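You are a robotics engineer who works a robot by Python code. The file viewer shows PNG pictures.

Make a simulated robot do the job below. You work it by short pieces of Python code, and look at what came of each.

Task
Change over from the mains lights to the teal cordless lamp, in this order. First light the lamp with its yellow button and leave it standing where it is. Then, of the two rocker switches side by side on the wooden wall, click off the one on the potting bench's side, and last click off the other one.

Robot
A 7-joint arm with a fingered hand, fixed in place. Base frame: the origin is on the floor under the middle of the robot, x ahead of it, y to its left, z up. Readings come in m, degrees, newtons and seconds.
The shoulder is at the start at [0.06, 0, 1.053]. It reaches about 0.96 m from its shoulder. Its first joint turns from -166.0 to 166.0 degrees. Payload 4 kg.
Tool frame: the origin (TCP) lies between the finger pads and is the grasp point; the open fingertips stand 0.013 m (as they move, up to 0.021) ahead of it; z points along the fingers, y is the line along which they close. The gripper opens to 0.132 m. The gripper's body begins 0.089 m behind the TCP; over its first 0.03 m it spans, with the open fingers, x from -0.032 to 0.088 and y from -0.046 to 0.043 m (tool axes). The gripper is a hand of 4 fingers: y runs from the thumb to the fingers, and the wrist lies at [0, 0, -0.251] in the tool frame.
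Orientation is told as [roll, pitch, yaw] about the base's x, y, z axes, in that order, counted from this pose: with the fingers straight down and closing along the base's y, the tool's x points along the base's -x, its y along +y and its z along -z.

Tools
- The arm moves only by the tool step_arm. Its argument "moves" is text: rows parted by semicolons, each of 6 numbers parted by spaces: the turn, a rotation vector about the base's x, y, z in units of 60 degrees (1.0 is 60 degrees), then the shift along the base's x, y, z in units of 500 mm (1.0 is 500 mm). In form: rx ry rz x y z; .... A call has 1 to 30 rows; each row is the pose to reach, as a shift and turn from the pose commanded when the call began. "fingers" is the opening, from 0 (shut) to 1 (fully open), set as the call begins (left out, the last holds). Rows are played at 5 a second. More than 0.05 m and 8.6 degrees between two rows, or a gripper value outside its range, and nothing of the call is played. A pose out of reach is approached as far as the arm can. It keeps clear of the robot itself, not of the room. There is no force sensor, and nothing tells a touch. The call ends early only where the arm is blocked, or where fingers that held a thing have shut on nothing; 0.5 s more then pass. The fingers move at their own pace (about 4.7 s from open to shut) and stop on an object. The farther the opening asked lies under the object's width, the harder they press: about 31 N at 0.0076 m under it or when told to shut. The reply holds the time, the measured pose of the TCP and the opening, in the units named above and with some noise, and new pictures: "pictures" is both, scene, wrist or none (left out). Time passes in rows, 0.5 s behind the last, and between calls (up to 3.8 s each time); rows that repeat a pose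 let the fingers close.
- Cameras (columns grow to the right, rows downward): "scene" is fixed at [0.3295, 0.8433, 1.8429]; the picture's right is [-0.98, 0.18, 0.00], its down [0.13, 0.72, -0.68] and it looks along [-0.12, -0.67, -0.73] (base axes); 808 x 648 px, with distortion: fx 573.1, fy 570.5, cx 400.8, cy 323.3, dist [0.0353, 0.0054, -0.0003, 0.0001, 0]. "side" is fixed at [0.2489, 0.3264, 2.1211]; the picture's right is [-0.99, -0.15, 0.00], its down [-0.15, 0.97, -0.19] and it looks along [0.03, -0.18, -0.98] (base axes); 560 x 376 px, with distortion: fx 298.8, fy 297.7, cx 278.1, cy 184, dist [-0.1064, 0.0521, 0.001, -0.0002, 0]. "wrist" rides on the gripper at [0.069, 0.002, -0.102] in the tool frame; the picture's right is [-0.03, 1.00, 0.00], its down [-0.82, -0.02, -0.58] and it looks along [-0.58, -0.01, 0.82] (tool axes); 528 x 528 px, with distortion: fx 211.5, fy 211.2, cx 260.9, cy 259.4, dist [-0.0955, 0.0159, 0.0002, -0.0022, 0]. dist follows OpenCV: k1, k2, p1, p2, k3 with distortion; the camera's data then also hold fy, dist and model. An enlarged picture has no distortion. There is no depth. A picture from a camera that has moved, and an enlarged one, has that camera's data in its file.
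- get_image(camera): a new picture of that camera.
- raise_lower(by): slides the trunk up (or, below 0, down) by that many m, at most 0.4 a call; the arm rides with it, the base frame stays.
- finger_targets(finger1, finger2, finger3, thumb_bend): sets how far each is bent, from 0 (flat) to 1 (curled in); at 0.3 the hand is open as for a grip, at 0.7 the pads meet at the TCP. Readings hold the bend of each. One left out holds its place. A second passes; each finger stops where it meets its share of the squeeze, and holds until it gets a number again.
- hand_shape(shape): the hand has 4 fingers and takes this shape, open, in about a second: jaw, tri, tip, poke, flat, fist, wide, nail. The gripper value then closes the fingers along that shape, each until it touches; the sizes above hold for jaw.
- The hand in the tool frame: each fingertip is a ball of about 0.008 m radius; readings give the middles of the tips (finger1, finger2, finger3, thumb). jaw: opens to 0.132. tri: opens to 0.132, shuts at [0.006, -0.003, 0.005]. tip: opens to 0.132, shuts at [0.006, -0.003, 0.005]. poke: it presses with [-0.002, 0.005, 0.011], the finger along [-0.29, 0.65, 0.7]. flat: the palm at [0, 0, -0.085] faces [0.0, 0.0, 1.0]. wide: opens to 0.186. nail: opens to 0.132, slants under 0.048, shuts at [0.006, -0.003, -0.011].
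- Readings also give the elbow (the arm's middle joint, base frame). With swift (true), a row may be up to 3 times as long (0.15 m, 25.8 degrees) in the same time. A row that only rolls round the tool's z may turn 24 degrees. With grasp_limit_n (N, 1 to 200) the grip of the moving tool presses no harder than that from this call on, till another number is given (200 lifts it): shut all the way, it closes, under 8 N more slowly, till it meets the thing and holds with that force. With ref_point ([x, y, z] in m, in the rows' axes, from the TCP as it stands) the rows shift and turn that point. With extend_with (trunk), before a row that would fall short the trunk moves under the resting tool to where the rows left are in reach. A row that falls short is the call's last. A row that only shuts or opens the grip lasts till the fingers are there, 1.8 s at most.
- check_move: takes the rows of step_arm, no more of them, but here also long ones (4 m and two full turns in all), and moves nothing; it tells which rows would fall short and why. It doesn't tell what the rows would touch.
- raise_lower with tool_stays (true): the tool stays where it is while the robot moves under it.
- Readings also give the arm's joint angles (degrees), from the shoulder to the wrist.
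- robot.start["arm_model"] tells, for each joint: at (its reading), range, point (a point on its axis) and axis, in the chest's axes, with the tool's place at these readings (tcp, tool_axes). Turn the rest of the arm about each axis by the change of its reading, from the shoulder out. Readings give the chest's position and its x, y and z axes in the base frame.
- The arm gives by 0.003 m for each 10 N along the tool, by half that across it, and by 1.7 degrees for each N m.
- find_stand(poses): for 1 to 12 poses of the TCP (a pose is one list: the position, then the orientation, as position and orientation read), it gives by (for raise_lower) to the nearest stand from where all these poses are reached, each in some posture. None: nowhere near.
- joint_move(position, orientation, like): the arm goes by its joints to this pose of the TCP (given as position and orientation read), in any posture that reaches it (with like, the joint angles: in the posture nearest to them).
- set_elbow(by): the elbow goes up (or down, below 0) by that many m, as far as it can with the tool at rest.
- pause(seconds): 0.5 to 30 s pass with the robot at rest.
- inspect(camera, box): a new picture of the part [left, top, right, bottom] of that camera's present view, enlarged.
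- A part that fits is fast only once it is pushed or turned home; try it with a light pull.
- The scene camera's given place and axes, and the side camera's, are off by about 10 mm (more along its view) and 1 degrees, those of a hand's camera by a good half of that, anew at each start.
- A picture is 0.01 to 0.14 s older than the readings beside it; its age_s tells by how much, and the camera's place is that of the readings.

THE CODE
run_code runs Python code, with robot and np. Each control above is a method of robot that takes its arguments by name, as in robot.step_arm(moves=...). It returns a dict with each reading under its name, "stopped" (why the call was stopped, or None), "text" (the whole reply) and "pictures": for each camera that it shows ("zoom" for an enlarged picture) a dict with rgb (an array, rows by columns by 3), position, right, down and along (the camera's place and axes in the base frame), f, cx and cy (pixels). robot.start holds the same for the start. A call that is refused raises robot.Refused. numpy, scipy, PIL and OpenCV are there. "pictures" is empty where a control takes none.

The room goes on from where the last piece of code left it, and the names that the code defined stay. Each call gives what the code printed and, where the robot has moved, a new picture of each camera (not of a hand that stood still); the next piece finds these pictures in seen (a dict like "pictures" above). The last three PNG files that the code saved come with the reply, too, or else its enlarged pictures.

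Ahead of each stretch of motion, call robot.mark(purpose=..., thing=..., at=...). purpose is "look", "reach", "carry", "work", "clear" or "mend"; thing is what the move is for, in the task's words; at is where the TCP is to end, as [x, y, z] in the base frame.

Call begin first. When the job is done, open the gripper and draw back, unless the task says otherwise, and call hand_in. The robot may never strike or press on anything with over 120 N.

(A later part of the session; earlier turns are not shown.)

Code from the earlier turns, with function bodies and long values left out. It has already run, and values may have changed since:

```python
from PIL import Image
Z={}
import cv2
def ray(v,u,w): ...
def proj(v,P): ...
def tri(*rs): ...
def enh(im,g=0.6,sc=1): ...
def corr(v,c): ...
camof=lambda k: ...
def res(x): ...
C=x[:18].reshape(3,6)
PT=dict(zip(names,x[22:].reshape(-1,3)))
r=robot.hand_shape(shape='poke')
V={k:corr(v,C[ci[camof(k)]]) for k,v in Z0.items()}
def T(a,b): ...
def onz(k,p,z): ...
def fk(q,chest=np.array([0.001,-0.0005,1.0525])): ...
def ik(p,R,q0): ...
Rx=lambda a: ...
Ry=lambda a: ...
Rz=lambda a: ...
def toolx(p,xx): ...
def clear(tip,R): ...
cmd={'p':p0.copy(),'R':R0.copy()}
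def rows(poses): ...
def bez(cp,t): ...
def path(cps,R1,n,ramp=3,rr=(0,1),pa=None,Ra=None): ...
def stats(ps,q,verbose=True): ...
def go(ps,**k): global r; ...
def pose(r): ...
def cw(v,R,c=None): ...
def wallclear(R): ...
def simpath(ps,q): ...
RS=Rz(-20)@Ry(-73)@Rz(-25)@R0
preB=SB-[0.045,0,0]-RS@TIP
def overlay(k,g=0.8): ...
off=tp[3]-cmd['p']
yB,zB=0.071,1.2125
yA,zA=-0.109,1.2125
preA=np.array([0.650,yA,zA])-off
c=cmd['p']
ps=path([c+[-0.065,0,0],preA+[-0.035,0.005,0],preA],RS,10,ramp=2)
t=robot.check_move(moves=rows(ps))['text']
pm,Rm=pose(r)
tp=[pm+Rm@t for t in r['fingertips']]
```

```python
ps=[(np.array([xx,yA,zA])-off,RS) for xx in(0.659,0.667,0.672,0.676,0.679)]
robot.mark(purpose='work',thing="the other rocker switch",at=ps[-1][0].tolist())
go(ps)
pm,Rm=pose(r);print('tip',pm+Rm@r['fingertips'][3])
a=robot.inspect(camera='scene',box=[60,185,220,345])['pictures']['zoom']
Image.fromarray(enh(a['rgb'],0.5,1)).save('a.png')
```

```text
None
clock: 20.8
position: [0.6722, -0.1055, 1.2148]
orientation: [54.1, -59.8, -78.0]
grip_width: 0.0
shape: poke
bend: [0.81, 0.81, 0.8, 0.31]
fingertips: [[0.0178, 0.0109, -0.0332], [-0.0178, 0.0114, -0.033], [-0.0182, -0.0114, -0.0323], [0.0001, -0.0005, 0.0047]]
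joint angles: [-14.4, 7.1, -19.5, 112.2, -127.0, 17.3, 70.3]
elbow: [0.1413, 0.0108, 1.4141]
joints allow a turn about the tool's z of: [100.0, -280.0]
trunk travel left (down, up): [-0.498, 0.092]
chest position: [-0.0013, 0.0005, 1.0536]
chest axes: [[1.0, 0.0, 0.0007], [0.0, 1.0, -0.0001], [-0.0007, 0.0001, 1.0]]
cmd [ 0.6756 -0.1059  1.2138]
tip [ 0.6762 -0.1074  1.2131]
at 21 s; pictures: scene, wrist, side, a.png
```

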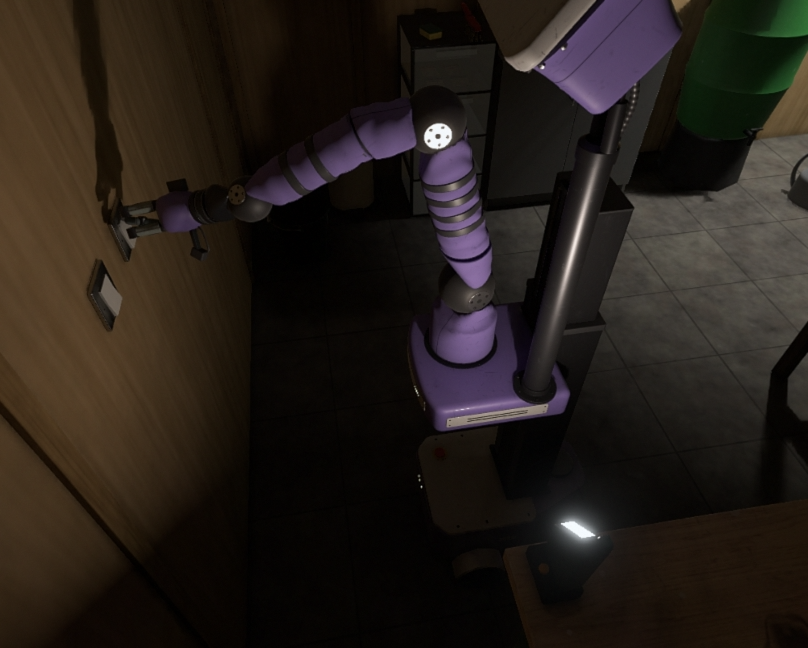

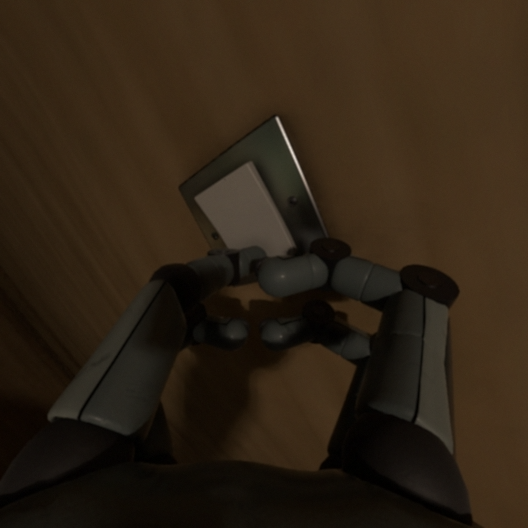

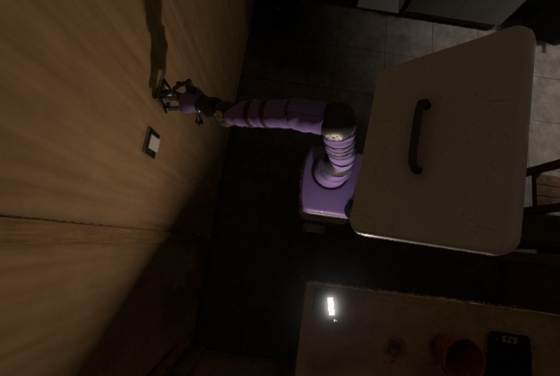

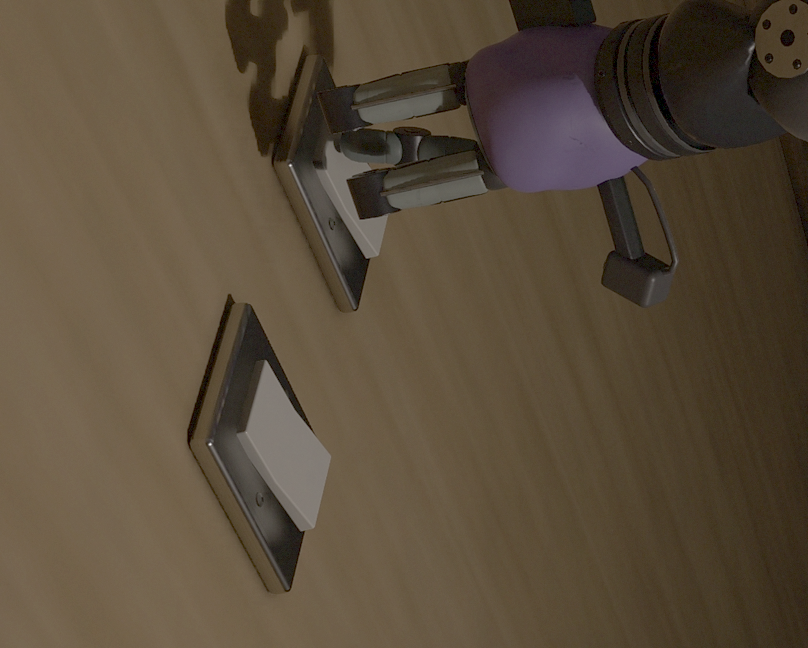

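```python
c=cmd['p'].copy();end=c+[-0.12,0,0.01]
ps=path([c+[-0.05,0,0],end],RS,6,ramp=2)
t=robot.check_move(moves=rows(ps))['text'];print(t)
assert 'every row is in reach' in t
robot.mark(purpose='clear',thing="the other rocker switch",at=end.tolist())
go(ps)
a=robot.inspect(camera='scene',box=[40,185,200,345])['pictures']['zoom']
Image.fromarray(np.hstack([Z['sw_scene']['rgb'][:,200:560],enh(a['rgb'],0.55,1)[:,200:560]])).save('a.png')
b=robot.inspect(camera='scene',box=[500,495,635,630])['pictures']['zoom']
Image.fromarray(enh(b['rgb'],0.5,1)).save('b.png')
```

```text
every row is in reach
fingertips at the last pose, as now bent (base frame): [[0.528, -0.078, 1.224], [0.532, -0.095, 1.255], [0.522, -0.113, 1.246], [0.559, -0.108, 1.224]]
None
clock: 22.6
position: [0.5545, -0.1063, 1.223]
orientation: [54.2, -59.8, -78.0]
grip_width: 0.0
shape: poke
bend: [0.81, 0.81, 0.8, 0.31]
fingertips: [[0.0178, 0.0109, -0.0332], [-0.0178, 0.0114, -0.033], [-0.0182, -0.0114, -0.0323], [0.0001, -0.0005, 0.0047]]
joint angles: [-13.6, -12.3, -16.1, 130.2, -121.5, 21.3, 60.5]
elbow: [0.0206, -0.0192, 1.4219]
joints allow a turn about the tool's z of: [120.0, -280.0]
trunk travel left (down, up): [-0.498, 0.092]
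chest position: [0.0, 0.0007, 1.0528]
chest axes: [[1.0, -0.0001, 0.0], [0.0001, 1.0, 0.0], [0.0, 0.0, 1.0]]
cmd [ 0.5556 -0.1059  1.2238]
at 23 s; pictures: scene, wrist, side, a.png, b.png
```

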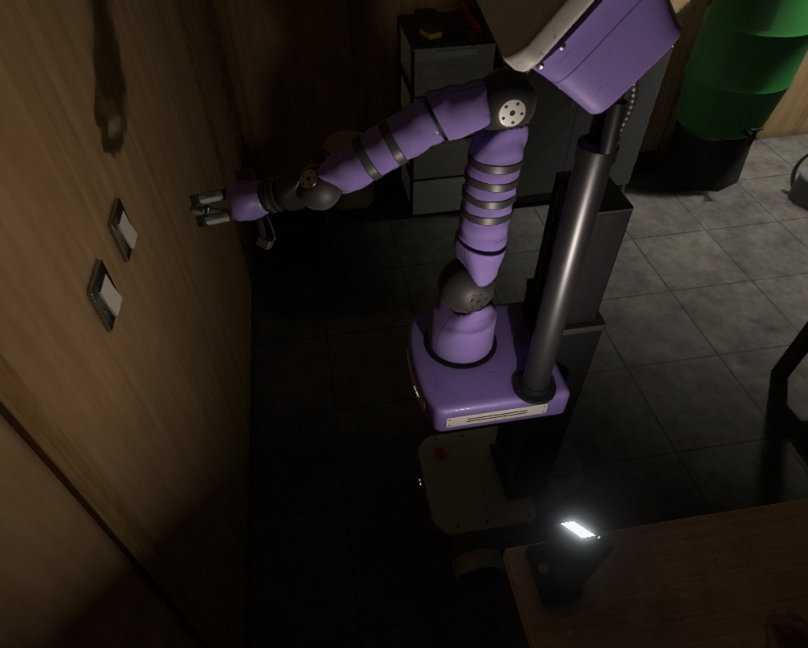

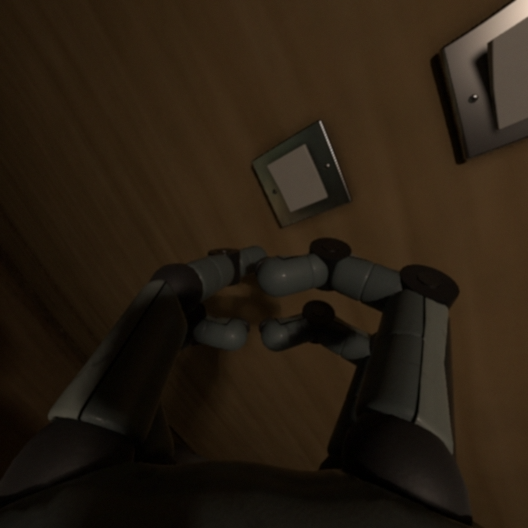

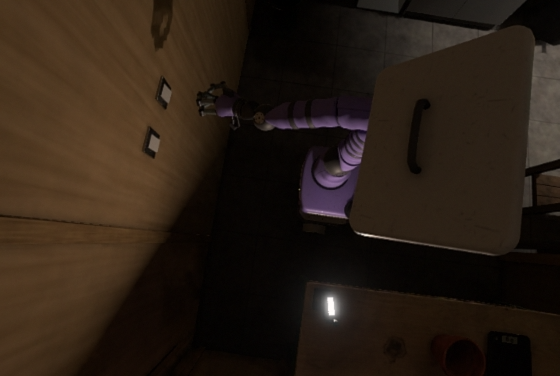

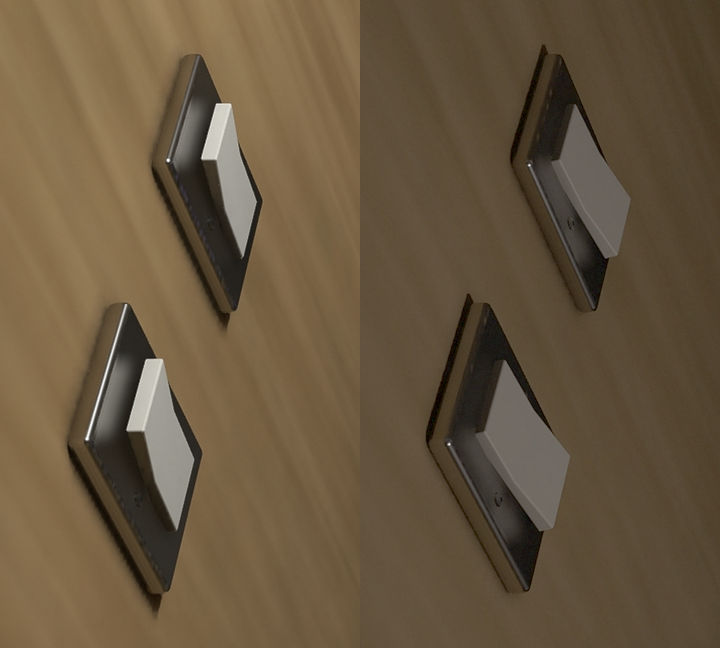

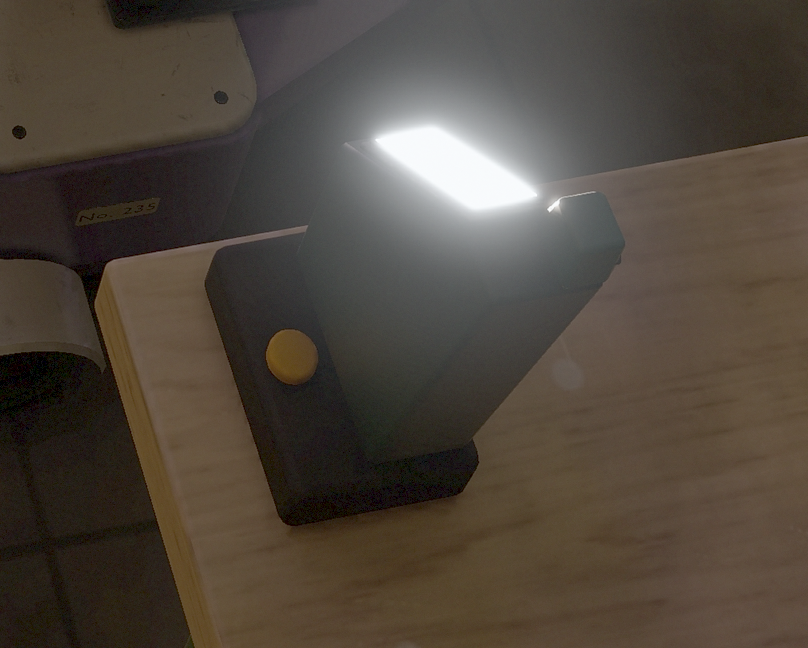

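```python
robot.mark(purpose='clear',thing="the other rocker switch",at=cmd['p'].tolist())
r=robot.hand_shape(shape='jaw');print(r['text'])
a=robot.inspect(camera='scene',box=[60,165,260,345])['pictures']['zoom']
Image.fromarray(enh(a['rgb'],0.55,1)).save('a.png')
```

```text
clock: 23.5
position: [0.5548, -0.1064, 1.2231]
orientation: [54.2, -59.8, -78.0]
grip_width: 0.1302
shape: jaw
bend: [0.31, 0.31, 0.31, 0.31]
fingertips: [[0.0177, 0.0725, 0.0063], [-0.0181, 0.073, 0.0059], [-0.0188, -0.0735, 0.0065], [0.0166, -0.0723, 0.0061]]
joint angles: [-13.6, -12.3, -16.0, 130.2, -121.4, 21.3, 60.5]
elbow: [0.0206, -0.0192, 1.4219]
trunk travel left (down, up): [-0.498, 0.092]
chest position: [0.0001, 0.0007, 1.0528]
chest axes: [[1.0, -0.0001, -0.0001], [0.0001, 1.0, 0.0], [0.0001, 0.0, 1.0]]
at 24 s; pictures: scene, wrist, side, a.png
```

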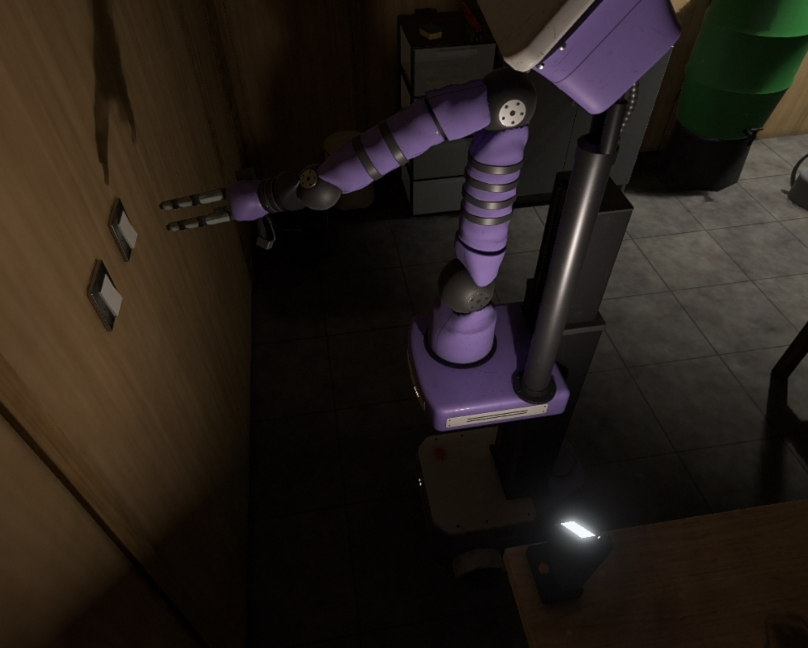

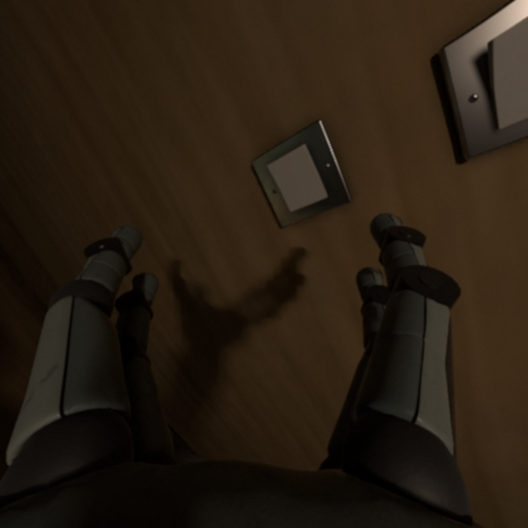

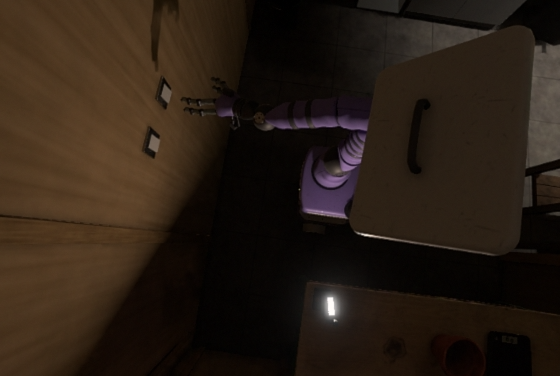

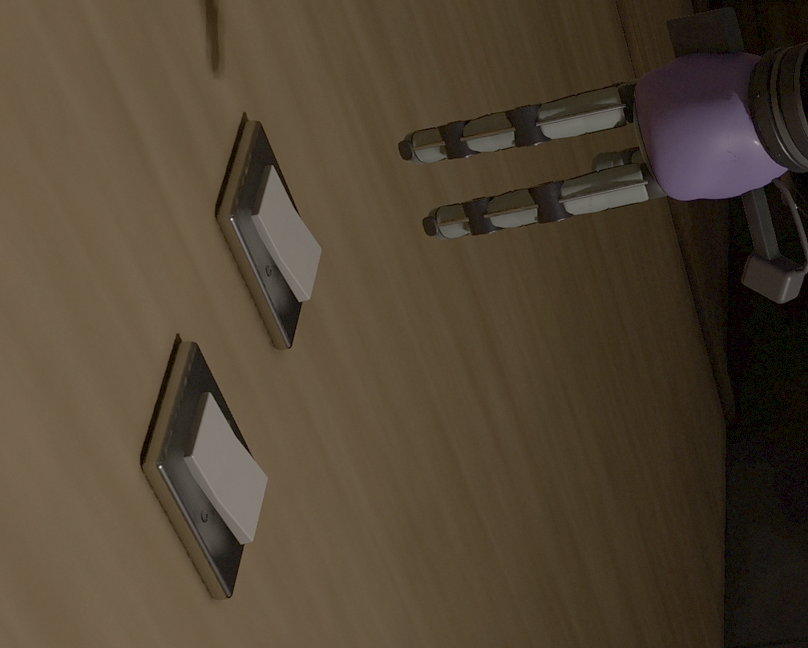

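Request:
hand_in()

```text
Handed in.
```

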